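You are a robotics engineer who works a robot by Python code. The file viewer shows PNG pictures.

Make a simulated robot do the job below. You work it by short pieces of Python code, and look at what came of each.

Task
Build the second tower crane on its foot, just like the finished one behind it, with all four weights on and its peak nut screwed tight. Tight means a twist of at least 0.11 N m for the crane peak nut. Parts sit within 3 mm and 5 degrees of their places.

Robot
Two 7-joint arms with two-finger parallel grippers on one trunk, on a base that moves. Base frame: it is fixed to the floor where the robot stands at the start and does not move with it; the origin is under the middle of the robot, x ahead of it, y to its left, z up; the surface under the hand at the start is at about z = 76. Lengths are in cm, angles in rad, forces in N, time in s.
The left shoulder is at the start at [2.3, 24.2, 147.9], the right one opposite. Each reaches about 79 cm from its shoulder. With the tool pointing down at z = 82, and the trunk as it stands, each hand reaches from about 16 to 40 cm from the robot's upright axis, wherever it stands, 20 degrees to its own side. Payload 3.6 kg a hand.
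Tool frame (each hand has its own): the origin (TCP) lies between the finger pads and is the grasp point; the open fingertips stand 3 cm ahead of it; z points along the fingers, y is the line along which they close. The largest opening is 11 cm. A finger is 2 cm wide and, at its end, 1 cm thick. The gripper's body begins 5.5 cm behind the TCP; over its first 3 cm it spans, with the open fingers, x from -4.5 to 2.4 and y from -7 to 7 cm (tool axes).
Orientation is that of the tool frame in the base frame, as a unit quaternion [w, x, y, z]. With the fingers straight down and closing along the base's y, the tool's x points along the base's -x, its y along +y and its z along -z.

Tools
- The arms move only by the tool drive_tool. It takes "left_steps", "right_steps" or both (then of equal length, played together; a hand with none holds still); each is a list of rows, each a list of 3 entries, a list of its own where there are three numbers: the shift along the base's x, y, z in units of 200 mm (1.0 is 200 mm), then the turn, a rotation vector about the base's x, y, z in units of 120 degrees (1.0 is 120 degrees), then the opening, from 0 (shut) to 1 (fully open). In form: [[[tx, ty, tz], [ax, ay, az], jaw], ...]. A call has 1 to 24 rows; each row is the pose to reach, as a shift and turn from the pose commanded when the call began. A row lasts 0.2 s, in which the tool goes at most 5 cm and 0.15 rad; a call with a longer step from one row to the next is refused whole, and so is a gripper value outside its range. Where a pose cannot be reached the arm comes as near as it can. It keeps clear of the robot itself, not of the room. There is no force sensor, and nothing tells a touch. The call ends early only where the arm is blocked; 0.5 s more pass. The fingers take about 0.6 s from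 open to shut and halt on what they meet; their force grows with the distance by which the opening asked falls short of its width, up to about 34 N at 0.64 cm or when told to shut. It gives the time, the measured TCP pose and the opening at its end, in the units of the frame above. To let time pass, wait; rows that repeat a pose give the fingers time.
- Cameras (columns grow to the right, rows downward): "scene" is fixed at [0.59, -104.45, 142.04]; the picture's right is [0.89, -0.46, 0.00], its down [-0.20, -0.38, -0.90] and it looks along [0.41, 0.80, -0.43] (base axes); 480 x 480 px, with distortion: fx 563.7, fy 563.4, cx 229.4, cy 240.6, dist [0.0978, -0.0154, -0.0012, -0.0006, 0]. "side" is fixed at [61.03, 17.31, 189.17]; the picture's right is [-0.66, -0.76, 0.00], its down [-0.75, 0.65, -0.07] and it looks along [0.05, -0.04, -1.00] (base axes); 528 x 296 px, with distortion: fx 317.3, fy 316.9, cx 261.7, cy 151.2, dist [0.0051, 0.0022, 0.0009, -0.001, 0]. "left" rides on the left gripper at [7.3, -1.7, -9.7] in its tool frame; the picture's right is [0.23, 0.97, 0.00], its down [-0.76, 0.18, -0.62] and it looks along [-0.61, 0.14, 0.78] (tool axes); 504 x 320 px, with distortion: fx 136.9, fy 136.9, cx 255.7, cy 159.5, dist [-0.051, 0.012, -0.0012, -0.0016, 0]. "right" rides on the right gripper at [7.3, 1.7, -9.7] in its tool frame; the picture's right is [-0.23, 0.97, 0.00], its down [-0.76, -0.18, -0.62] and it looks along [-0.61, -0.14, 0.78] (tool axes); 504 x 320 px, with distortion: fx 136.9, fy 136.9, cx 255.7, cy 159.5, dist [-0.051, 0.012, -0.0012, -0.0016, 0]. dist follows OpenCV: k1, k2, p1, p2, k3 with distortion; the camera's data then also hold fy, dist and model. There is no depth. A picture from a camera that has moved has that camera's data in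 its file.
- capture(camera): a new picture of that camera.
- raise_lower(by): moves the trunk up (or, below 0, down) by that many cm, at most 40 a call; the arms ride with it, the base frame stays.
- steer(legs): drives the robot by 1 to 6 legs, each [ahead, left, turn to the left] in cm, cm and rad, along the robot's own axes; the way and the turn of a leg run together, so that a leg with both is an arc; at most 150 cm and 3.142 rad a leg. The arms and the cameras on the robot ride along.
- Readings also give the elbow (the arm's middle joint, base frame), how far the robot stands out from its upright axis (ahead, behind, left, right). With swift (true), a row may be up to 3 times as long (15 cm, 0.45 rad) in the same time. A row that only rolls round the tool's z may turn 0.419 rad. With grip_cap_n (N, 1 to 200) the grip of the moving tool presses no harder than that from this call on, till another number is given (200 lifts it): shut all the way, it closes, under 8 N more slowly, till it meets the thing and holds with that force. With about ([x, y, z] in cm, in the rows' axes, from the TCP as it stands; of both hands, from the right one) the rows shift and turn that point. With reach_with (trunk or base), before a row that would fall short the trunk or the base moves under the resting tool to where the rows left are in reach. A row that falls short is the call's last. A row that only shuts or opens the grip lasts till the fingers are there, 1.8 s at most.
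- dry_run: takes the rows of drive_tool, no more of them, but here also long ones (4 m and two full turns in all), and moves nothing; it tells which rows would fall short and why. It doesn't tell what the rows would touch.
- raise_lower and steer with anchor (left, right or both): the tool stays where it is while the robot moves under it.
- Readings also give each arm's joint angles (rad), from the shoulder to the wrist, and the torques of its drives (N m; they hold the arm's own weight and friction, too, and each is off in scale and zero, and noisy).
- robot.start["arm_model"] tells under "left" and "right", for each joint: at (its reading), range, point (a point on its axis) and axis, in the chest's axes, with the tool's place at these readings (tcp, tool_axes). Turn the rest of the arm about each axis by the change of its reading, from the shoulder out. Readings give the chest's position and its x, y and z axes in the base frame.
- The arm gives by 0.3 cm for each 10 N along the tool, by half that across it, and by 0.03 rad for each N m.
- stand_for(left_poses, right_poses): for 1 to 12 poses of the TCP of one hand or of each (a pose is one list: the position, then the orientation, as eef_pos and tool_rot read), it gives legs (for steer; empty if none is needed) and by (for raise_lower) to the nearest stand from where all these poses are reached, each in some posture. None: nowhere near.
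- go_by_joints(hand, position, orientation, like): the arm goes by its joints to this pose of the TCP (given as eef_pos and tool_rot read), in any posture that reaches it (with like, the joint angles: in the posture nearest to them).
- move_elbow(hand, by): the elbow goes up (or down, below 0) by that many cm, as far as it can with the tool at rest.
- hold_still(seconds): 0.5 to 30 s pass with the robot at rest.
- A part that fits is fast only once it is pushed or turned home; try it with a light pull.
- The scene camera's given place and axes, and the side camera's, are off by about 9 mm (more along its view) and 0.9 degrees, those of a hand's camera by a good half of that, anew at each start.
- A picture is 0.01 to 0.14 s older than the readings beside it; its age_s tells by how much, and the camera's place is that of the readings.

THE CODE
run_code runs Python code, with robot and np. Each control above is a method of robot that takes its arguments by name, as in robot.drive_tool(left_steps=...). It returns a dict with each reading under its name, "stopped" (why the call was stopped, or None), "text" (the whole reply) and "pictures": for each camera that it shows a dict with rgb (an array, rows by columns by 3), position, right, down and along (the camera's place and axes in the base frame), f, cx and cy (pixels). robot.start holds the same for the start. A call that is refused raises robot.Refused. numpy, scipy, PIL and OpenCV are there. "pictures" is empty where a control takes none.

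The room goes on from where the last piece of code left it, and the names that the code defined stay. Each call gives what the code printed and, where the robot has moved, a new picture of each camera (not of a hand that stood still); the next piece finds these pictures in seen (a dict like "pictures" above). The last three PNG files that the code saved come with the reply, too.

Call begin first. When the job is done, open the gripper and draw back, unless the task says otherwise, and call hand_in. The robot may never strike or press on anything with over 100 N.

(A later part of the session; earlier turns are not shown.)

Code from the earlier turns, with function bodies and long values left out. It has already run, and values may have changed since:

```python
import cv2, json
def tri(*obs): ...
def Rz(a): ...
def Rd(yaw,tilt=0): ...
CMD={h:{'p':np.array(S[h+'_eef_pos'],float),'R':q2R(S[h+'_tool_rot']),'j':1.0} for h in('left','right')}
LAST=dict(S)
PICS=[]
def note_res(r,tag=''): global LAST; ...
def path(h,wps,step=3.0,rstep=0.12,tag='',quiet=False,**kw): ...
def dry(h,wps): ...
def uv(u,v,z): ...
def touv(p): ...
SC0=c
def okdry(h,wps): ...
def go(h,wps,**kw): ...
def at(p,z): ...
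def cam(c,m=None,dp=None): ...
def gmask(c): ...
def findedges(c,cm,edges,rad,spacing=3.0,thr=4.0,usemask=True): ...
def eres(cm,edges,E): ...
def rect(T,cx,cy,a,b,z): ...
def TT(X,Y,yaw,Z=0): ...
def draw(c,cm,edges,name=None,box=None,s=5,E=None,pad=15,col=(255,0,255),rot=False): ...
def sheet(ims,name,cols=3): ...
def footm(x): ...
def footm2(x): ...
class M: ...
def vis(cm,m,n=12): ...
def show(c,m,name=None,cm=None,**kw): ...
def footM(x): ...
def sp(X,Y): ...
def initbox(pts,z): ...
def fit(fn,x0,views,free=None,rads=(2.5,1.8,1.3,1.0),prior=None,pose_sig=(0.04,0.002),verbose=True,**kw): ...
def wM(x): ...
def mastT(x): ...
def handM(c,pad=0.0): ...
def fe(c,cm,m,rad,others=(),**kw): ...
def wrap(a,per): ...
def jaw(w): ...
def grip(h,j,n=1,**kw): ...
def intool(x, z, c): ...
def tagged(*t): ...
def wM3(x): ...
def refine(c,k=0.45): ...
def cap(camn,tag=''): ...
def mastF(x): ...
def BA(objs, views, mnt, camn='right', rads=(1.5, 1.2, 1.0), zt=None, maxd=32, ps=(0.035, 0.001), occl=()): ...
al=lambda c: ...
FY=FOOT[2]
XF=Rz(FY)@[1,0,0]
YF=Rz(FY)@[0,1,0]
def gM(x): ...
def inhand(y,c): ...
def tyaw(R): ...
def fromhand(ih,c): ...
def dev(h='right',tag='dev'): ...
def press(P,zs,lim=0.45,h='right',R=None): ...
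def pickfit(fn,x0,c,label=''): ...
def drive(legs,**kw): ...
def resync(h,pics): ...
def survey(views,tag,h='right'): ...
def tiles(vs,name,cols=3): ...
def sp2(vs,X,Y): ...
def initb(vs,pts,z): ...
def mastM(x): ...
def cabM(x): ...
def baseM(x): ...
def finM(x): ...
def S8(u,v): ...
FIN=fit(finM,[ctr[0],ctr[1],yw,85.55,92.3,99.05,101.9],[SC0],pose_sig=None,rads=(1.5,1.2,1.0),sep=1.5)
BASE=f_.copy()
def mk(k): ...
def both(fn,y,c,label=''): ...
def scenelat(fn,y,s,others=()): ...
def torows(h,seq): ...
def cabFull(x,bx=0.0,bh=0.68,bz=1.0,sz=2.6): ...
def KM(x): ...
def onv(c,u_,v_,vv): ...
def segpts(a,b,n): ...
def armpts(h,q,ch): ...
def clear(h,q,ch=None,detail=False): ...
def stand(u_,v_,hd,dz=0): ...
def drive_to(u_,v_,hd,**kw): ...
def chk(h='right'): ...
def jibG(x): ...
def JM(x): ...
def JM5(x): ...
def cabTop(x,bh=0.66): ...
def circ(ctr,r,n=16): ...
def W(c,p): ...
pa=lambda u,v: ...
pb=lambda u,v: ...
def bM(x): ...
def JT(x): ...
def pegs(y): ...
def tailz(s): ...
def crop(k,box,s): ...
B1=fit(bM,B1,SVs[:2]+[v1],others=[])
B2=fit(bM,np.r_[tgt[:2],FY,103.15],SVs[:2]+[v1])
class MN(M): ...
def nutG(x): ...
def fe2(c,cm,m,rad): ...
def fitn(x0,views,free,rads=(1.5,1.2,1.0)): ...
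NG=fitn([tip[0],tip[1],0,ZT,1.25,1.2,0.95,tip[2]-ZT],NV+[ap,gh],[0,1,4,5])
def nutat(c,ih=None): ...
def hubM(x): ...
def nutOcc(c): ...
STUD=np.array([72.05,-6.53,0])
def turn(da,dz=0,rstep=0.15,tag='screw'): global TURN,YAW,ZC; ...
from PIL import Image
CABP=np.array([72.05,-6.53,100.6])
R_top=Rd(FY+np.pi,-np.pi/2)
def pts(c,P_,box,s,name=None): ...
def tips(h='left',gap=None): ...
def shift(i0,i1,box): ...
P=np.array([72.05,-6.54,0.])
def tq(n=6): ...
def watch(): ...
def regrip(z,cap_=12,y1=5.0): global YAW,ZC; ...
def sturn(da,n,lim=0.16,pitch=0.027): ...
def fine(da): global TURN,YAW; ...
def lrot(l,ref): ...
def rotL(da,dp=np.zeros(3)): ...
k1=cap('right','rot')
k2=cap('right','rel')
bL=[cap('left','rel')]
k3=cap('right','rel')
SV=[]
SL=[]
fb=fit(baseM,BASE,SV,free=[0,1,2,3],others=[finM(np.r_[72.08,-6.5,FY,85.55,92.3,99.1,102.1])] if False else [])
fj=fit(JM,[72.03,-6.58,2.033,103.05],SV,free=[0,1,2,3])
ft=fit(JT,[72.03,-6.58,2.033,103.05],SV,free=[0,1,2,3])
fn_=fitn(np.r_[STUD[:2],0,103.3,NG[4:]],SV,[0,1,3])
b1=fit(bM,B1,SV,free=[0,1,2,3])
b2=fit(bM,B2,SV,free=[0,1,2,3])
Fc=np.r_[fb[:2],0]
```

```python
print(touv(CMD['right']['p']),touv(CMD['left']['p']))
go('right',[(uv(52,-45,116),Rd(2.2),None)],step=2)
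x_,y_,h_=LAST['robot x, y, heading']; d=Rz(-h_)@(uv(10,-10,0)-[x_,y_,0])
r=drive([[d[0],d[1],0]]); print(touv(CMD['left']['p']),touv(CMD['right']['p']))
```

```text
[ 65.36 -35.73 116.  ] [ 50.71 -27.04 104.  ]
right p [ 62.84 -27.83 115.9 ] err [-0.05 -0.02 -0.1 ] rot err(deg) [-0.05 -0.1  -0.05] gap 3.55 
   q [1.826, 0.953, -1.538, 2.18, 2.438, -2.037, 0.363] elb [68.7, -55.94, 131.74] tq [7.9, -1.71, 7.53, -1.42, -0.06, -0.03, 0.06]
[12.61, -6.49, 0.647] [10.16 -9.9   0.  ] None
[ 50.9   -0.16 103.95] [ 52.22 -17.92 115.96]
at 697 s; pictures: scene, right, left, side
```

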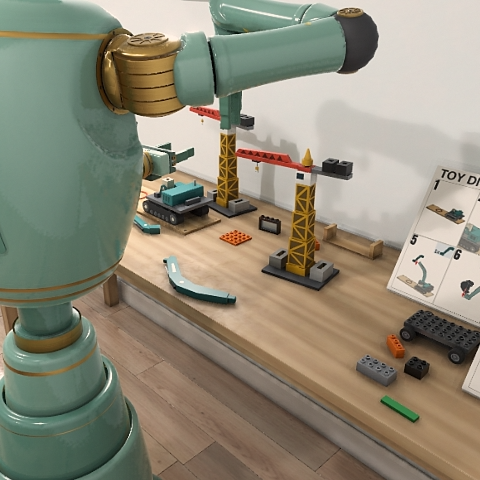

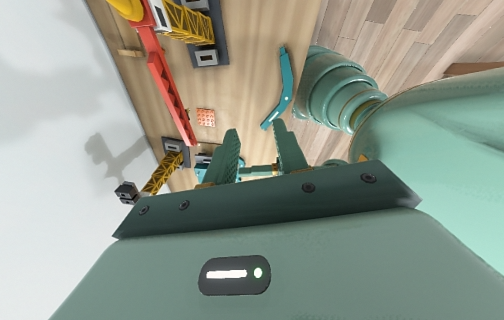

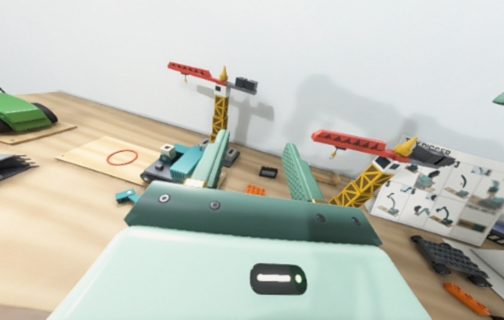

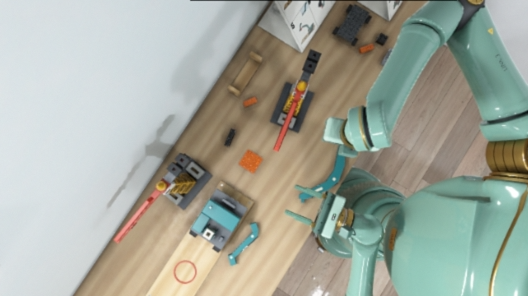

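```python
sc=cap('scene','x'); sd=cap('side','x')
try: print('digger top',tri([(cam(sc),171,181),(cam(sd),209,234)]))
except Exception as e: print(e)
r=drive([[0,0,-0.35]])
XM=np.array([np.cos(0.18),np.sin(0.18),0]); MC=np.array([76.53,39.81,96.]); RM=Rz(0.18-FY)@R_top
print(touv(CMD['left']['p']),touv(MC-12*XM))
print(dry('left',[(uv(54,12,102),RM,None),(at(MC-18*XM,99),RM,None),(MC-15*XM,RM,None),(MC-12*XM,RM,None)]))
```

```text
not enough values to unpack (expected 3, got 2)
[12.59, -7.13, 0.299] [  9.95 -10.5    0.  ] None
[ 51.96 -14.64 103.91] [72.91 17.07 96.  ]
every row is in reach
at 699 s; pictures: scene, right, left, side
```

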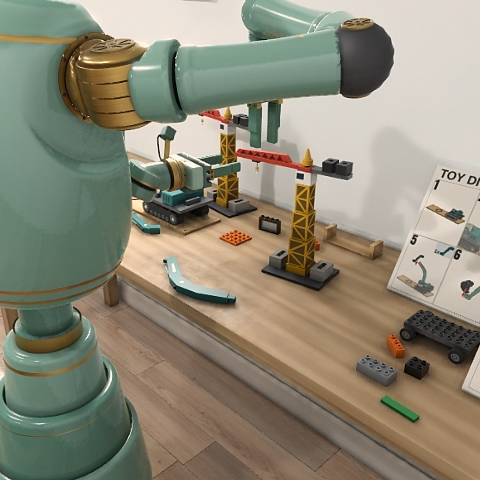

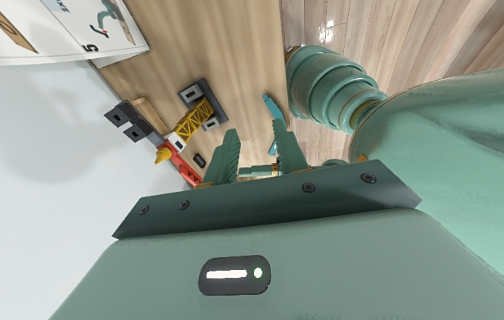

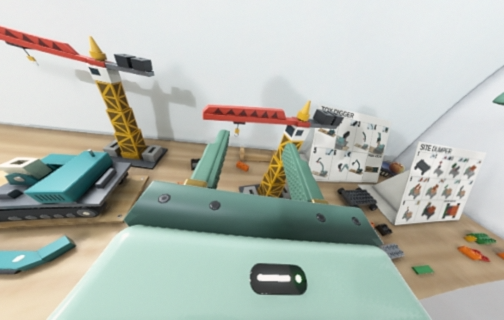

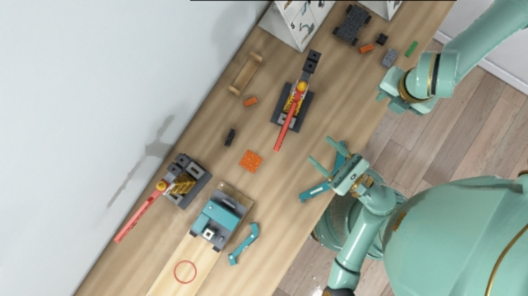

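```python
pt,e=tri((cam(sc),171,181),(cam(sd),209,234)); print('digger top',touv(pt),e)
assert pt[2]<88
go('left',[(uv(52,12,103),RM,None)],step=3,quiet=True); chk('left')
go('left',[(at(MC-18*XM,99),RM,None)],step=2,quiet=True); chk('left'); ML=[cap('left','model')]
go('left',[(MC-15*XM,RM,None)],step=1.5,quiet=True); chk('left'); ML.append(cap('left','model'))
go('left',[(MC-12*XM,RM,None)],step=1.5,quiet=True); chk('left'); ML.append(cap('left','model'))
sheet([crop(SL[0],(240,15,300,105),9),crop(ML[-1],(240,15,300,105),9)],'z1.png',cols=2)
sheet([crop(SL[0],(90,0,380,200),3),crop(ML[-1],(90,0,380,200),3)],'z2.png',cols=2)
```

```text
digger top [68.44 23.81 86.39] [0.6350229284008153, 0.6350229284008252]
   clear {} elbow [ 21.01  39.4  111.  ] q [0.372, 1.03, -1.182, 2.255, -0.689, -1.267, -1.0]
   clear {} elbow [ 27.09  36.71 110.61] q [0.641, 0.892, -1.164, 1.672, -0.852, -0.834, -0.815]
   clear {} elbow [ 28.99  34.07 108.77] q [0.674, 0.77, -1.178, 1.45, -1.002, -0.773, -0.695]
   clear {} elbow [ 31.09  32.41 108.51] q [0.735, 0.703, -1.183, 1.325, -1.045, -0.712, -0.665]
at 705 s; pictures: scene, left, side, z1.png, z2.png
```

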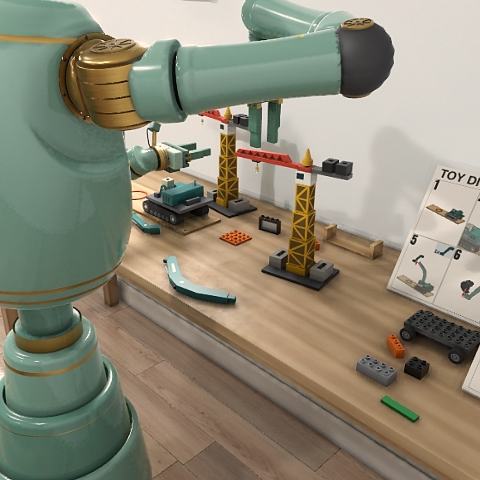

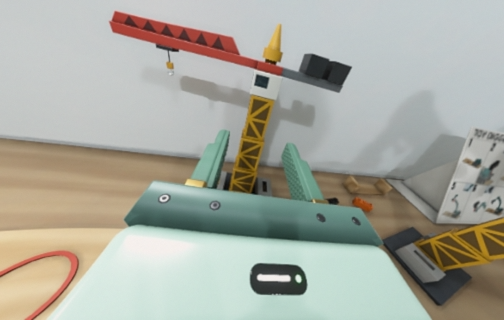

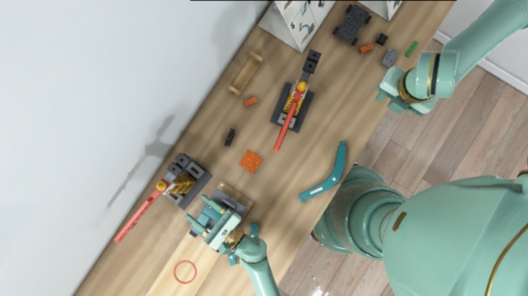

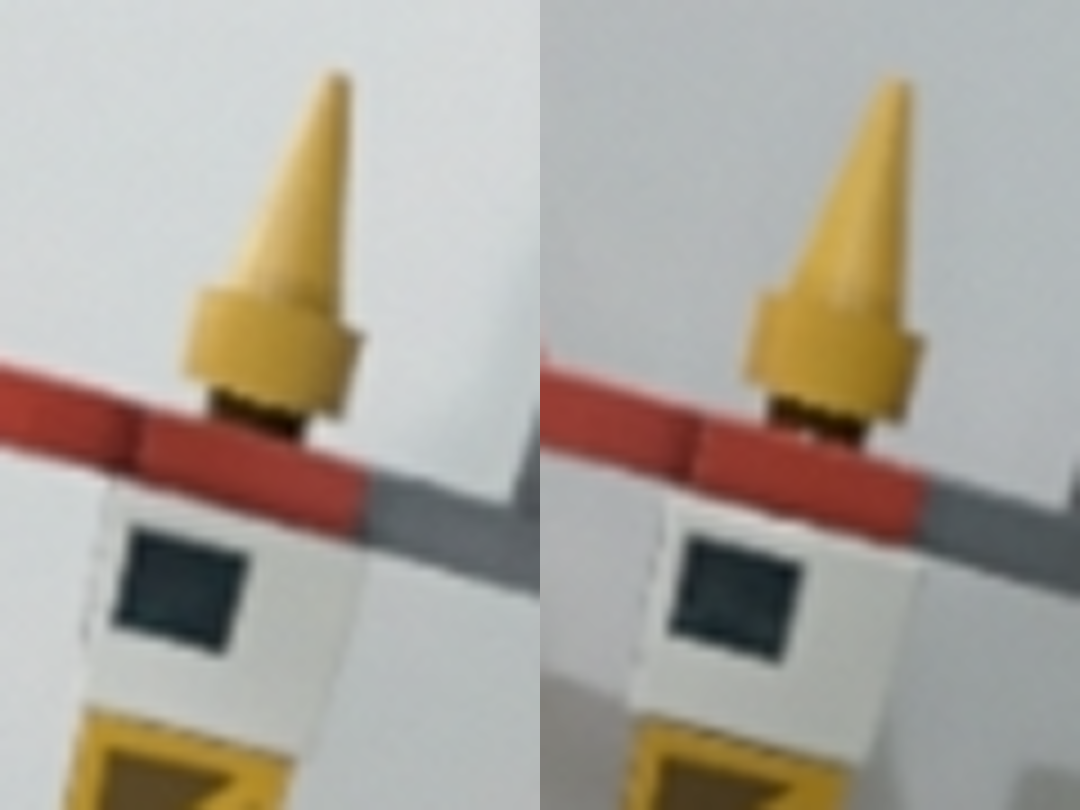

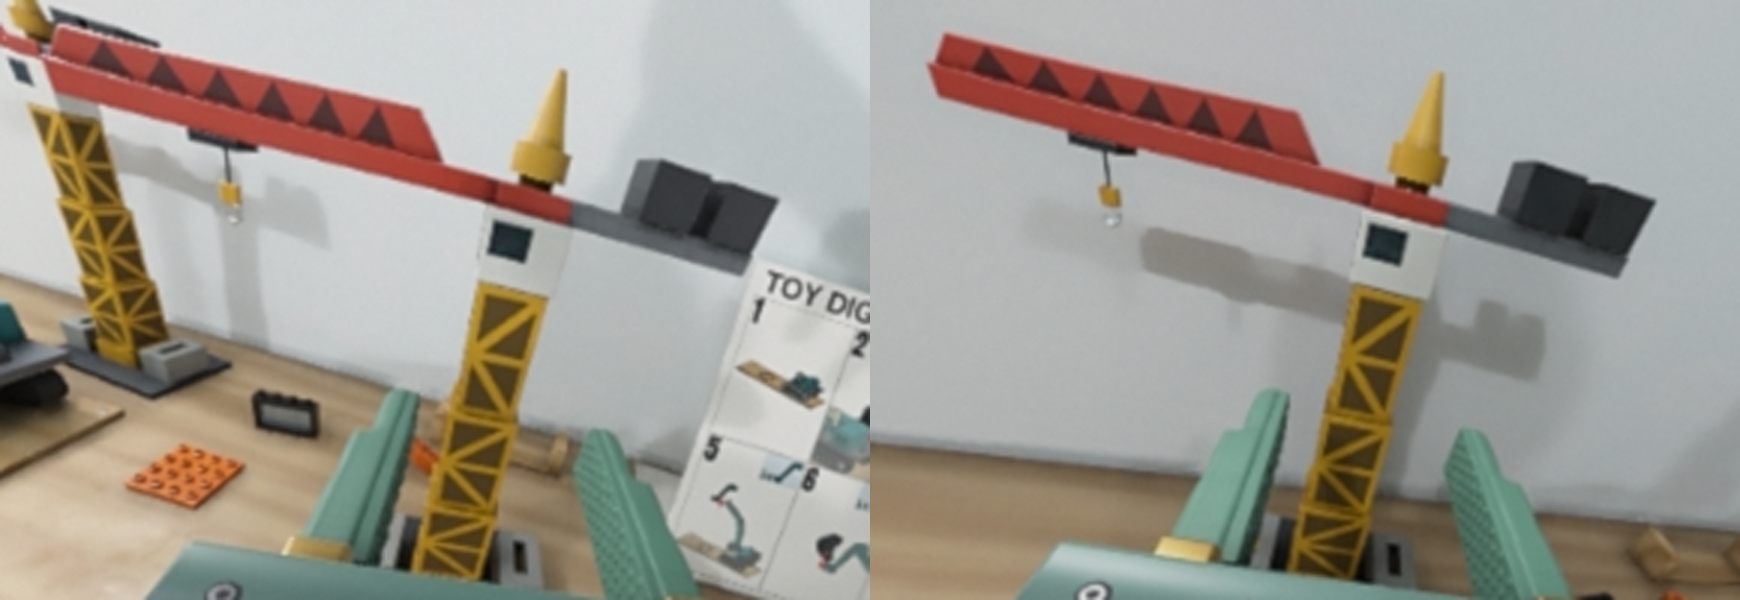

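```python
def tm(i0,i1,box,ch=2):
    f=lambda c:(c['rgb'][...,0].astype(np.float32)+c['rgb'][...,1]-2*c['rgb'][...,2].astype(np.float32)) if ch==2 else c['rgb'].astype(np.float32).mean(2)
    s=8; A=cv2.resize(f(i0)[box[1]:box[3],box[0]:box[2]],None,fx=s,fy=s,interpolation=cv2.INTER_CUBIC); B=cv2.resize(f(i1)[box[1]-5:box[3]+5,box[0]-5:box[2]+5],None,fx=s,fy=s,interpolation=cv2.INTER_CUBIC)
    r=cv2.matchTemplate(B,A,cv2.TM_CCOEFF_NORMED); j,i=np.unravel_index(r.argmax(),r.shape); return (i/s-5,j/s-5,round(float(r.max()),2))
for nm,bx,ch in (('nut',(258,20,284,60),2),('hub',(250,60,284,76),2),('window',(250,72,270,90),1),('jib',(150,20,240,60),2),('weights',(295,50,352,90),1),('mast top',(242,94,276,135),2),('mast mid',(234,138,266,166),2),('mast low',(230,170,258,190),2)):
    print(nm,tm(SL[0],ML[-1],bx,ch))
go('left',[(at(MC-18*XM,101),RM,None),(uv(52,14,106),RM,jaw(9))],step=2,quiet=True)
grip('right',jaw(9),n=2)
r=drive([[-14,0,0]])
sc=cap('scene','end'); sd=cap('side','end')
first={k:robot.start['pictures'][k] for k in ('scene','side')}
sheet([cv2.resize(k['rgb'],None,fx=2,fy=2,interpolation=cv2.INTER_CUBIC) for k in (SC0,sc)],'e1.png',cols=2)
sheet([cv2.resize(k['rgb'],None,fx=2,fy=2,interpolation=cv2.INTER_CUBIC) for k in (first['side'],sd)],'e2.png',cols=1)
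```

```text
nut (np.float64(2.375), np.float64(0.125), 0.99)
hub (np.float64(2.0), np.float64(0.875), 1.0)
window (np.float64(1.75), np.float64(1.0), 0.99)
jib (np.float64(2.875), np.float64(1.125), 1.0)
weights (np.float64(2.125), np.float64(0.75), 0.99)
mast top (np.float64(1.75), np.float64(0.875), 0.99)
mast mid (np.float64(1.875), np.float64(0.75), 0.86)
mast low (np.float64(1.375), np.float64(0.625), 0.97)
right p [ 54.2  -16.79 115.94] err [ 0.    0.02 -0.01] rot err(deg) [0.   0.   0.16] gap 9.03 
   q [1.831, 0.953, -1.539, 2.178, 2.445, -2.04, 0.365] elb [50.32, -45.38, 131.88] tq [7.74, -1.76, 7.88, -1.53, -0.19, 0.07, 0.07]
[-0.68, -10.99, 0.301] [ -3.87 -10.31   0.  ] None
at 711 s; pictures: scene, right, left, side, e1.png, e2.png
```

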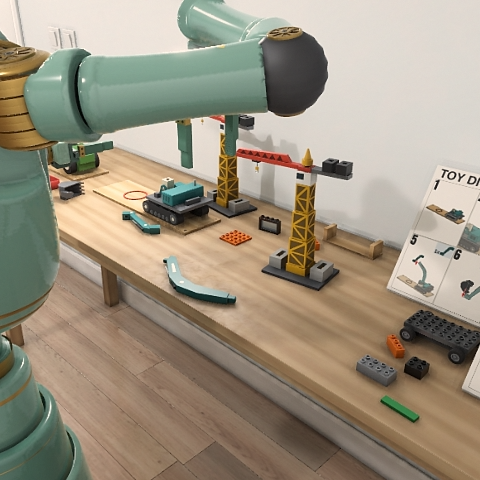

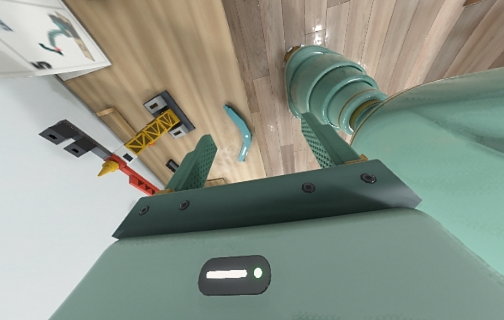

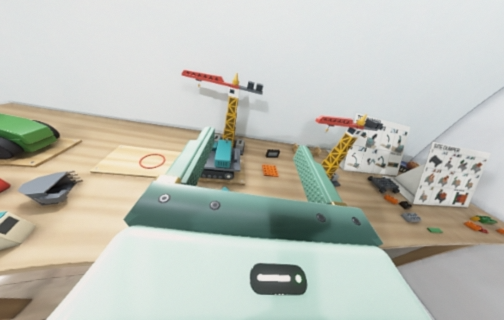

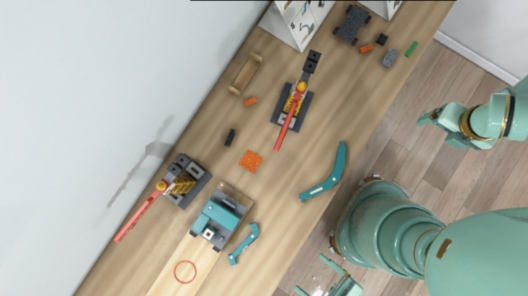

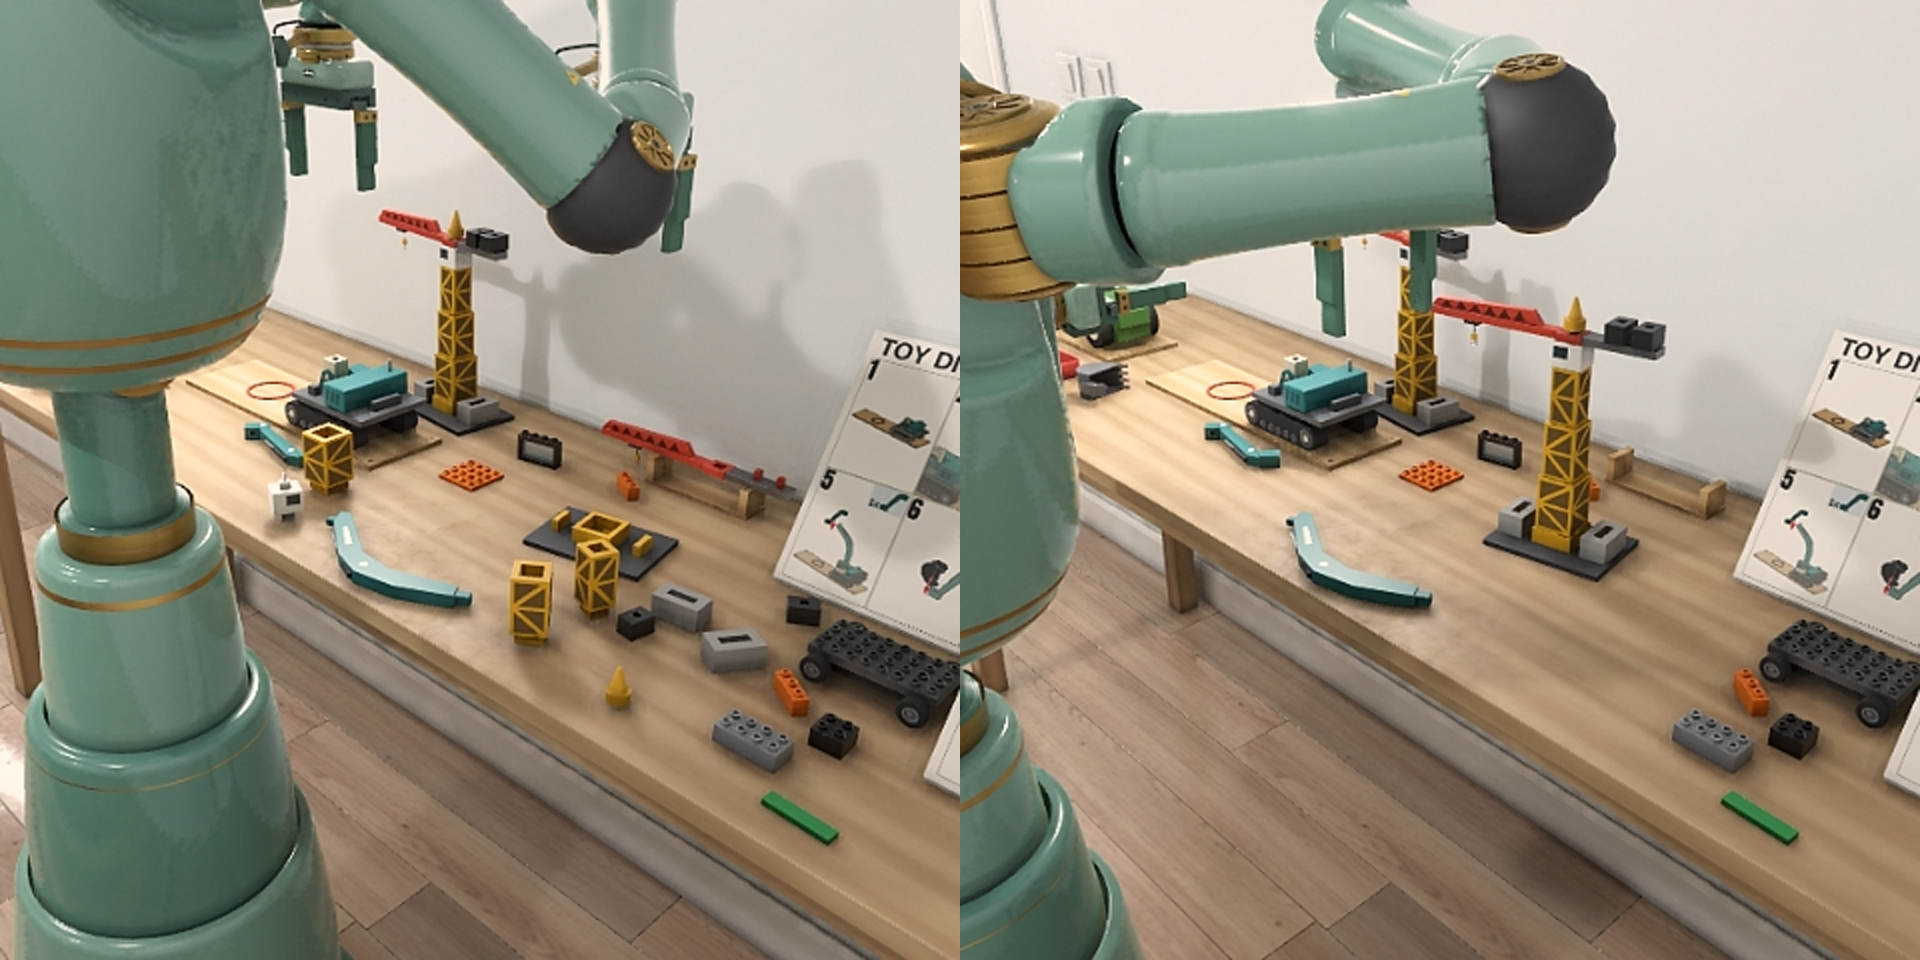

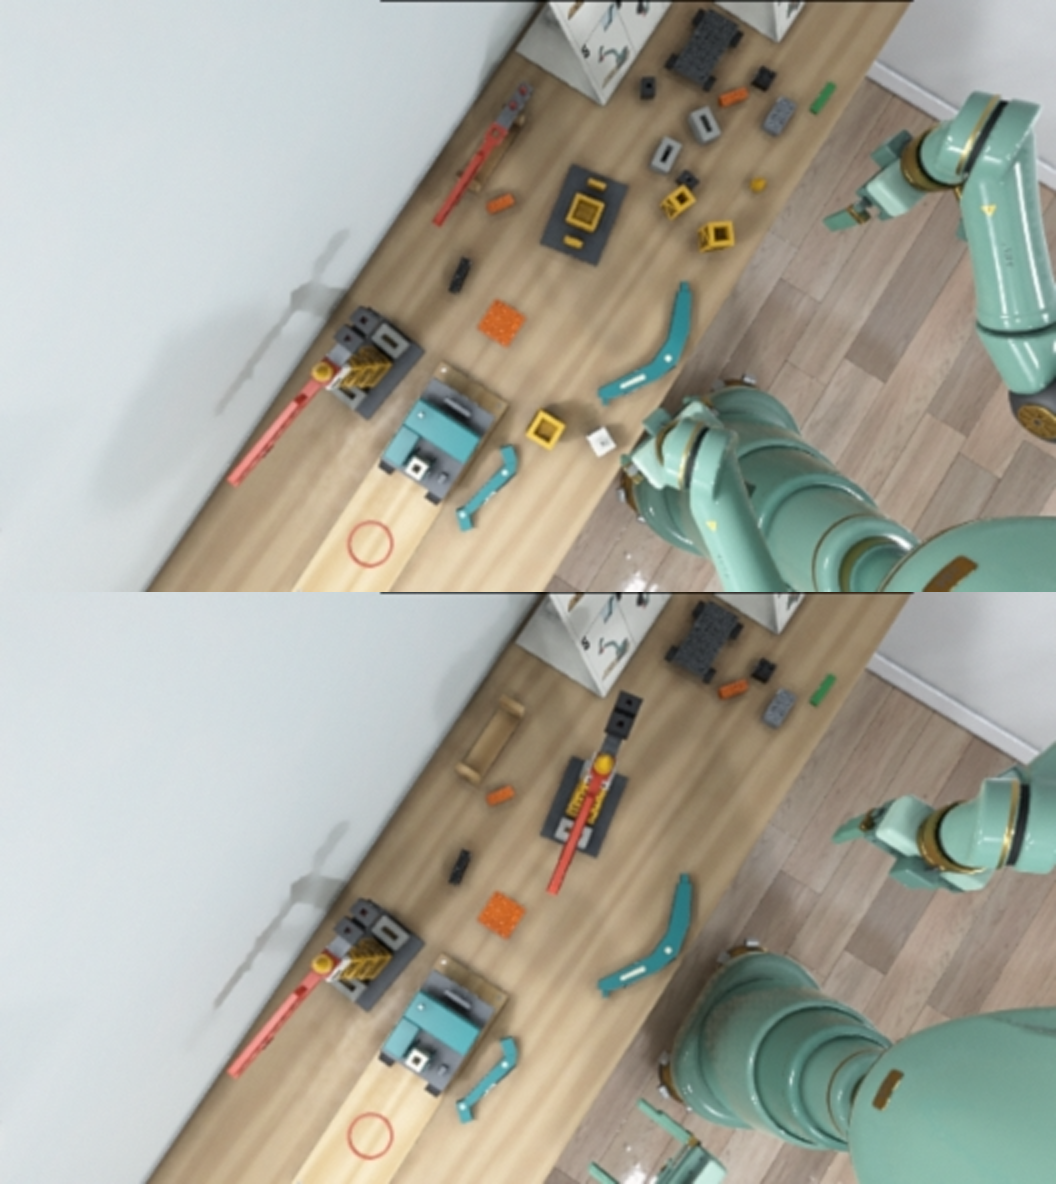

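```python
note_res(robot.hold_still(seconds=8))
sc2=cap('scene','end'); sd2=cap('side','end')
old=[c for c in PICS if c['cam']=='scene' and c['tag']=='x'][-1]
for nm,bx,ch in (('nut',(299,146,316,170),2),('jib',(262,148,296,170),2),('weights',(320,155,356,182),1),('mast',(288,186,320,260),2),('foot',(260,250,342,292),1)):
    print(nm,tm(old,sc2,bx,ch))
print('foot vs start',tm(SC0,sc2,(258,268,322,294),1))
print(LAST['left_finger_gap'],LAST['right_finger_gap'],touv(np.array(LAST['left_eef_pos'])),touv(np.array(LAST['right_eef_pos'])))
Image.fromarray(crop(sc2,(190,100,380,310),5)).save('end.png')
```

```text
nut (np.float64(-0.125), np.float64(0.0), 0.99)
jib (np.float64(0.0), np.float64(0.0), 0.99)
weights (np.float64(0.0), np.float64(0.0), 1.0)
mast (np.float64(0.0), np.float64(0.0), 0.99)
foot (np.float64(0.0), np.float64(0.0), 0.97)
foot vs start (np.float64(-3.125), np.float64(-1.0), 0.5)
9.02 9.03 [ 37.84  13.93 106.26] [ 32.91 -31.85 115.84]
at 719 s; pictures: scene, side, end.png
```

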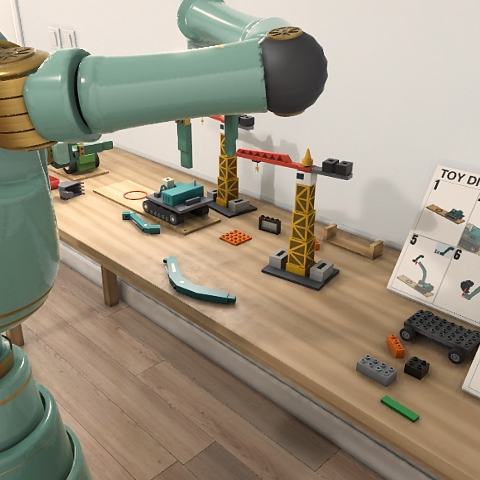

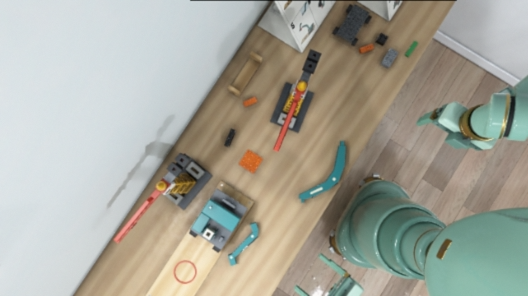

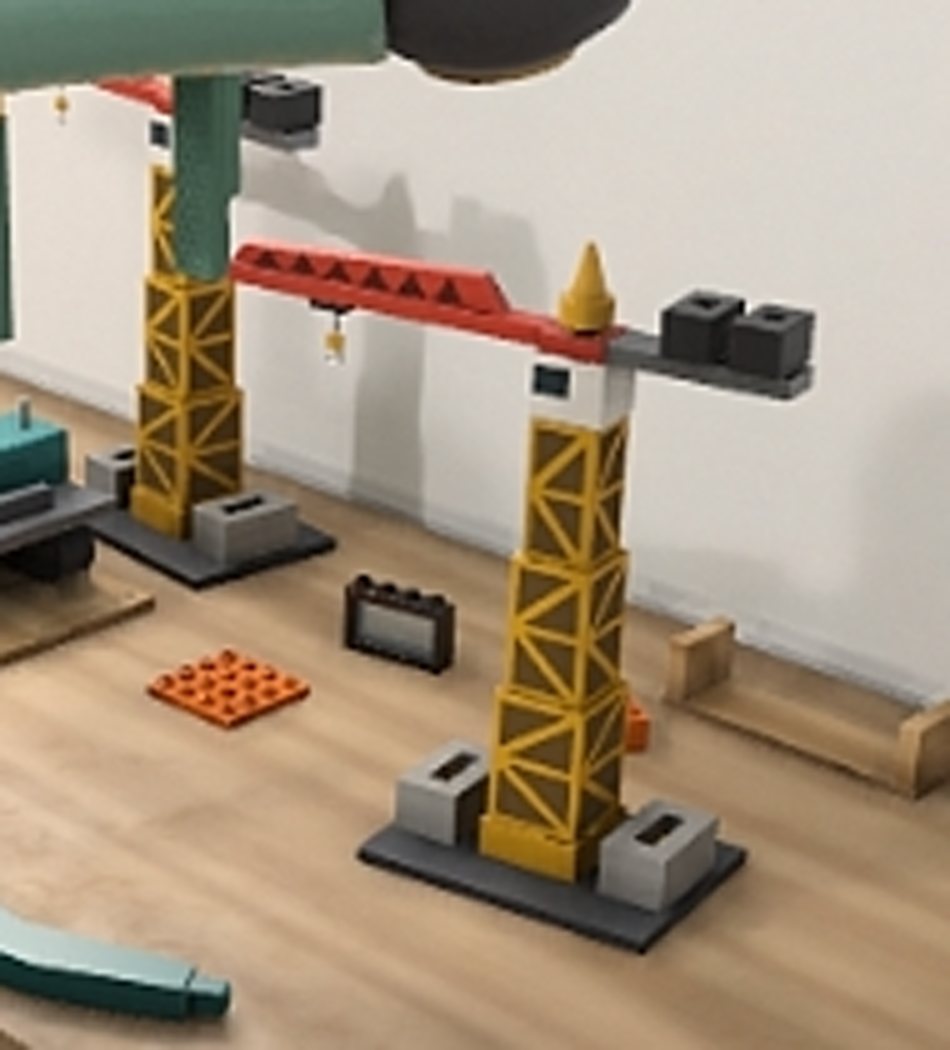

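Request:
hand_in()

```text
Handed in.
```

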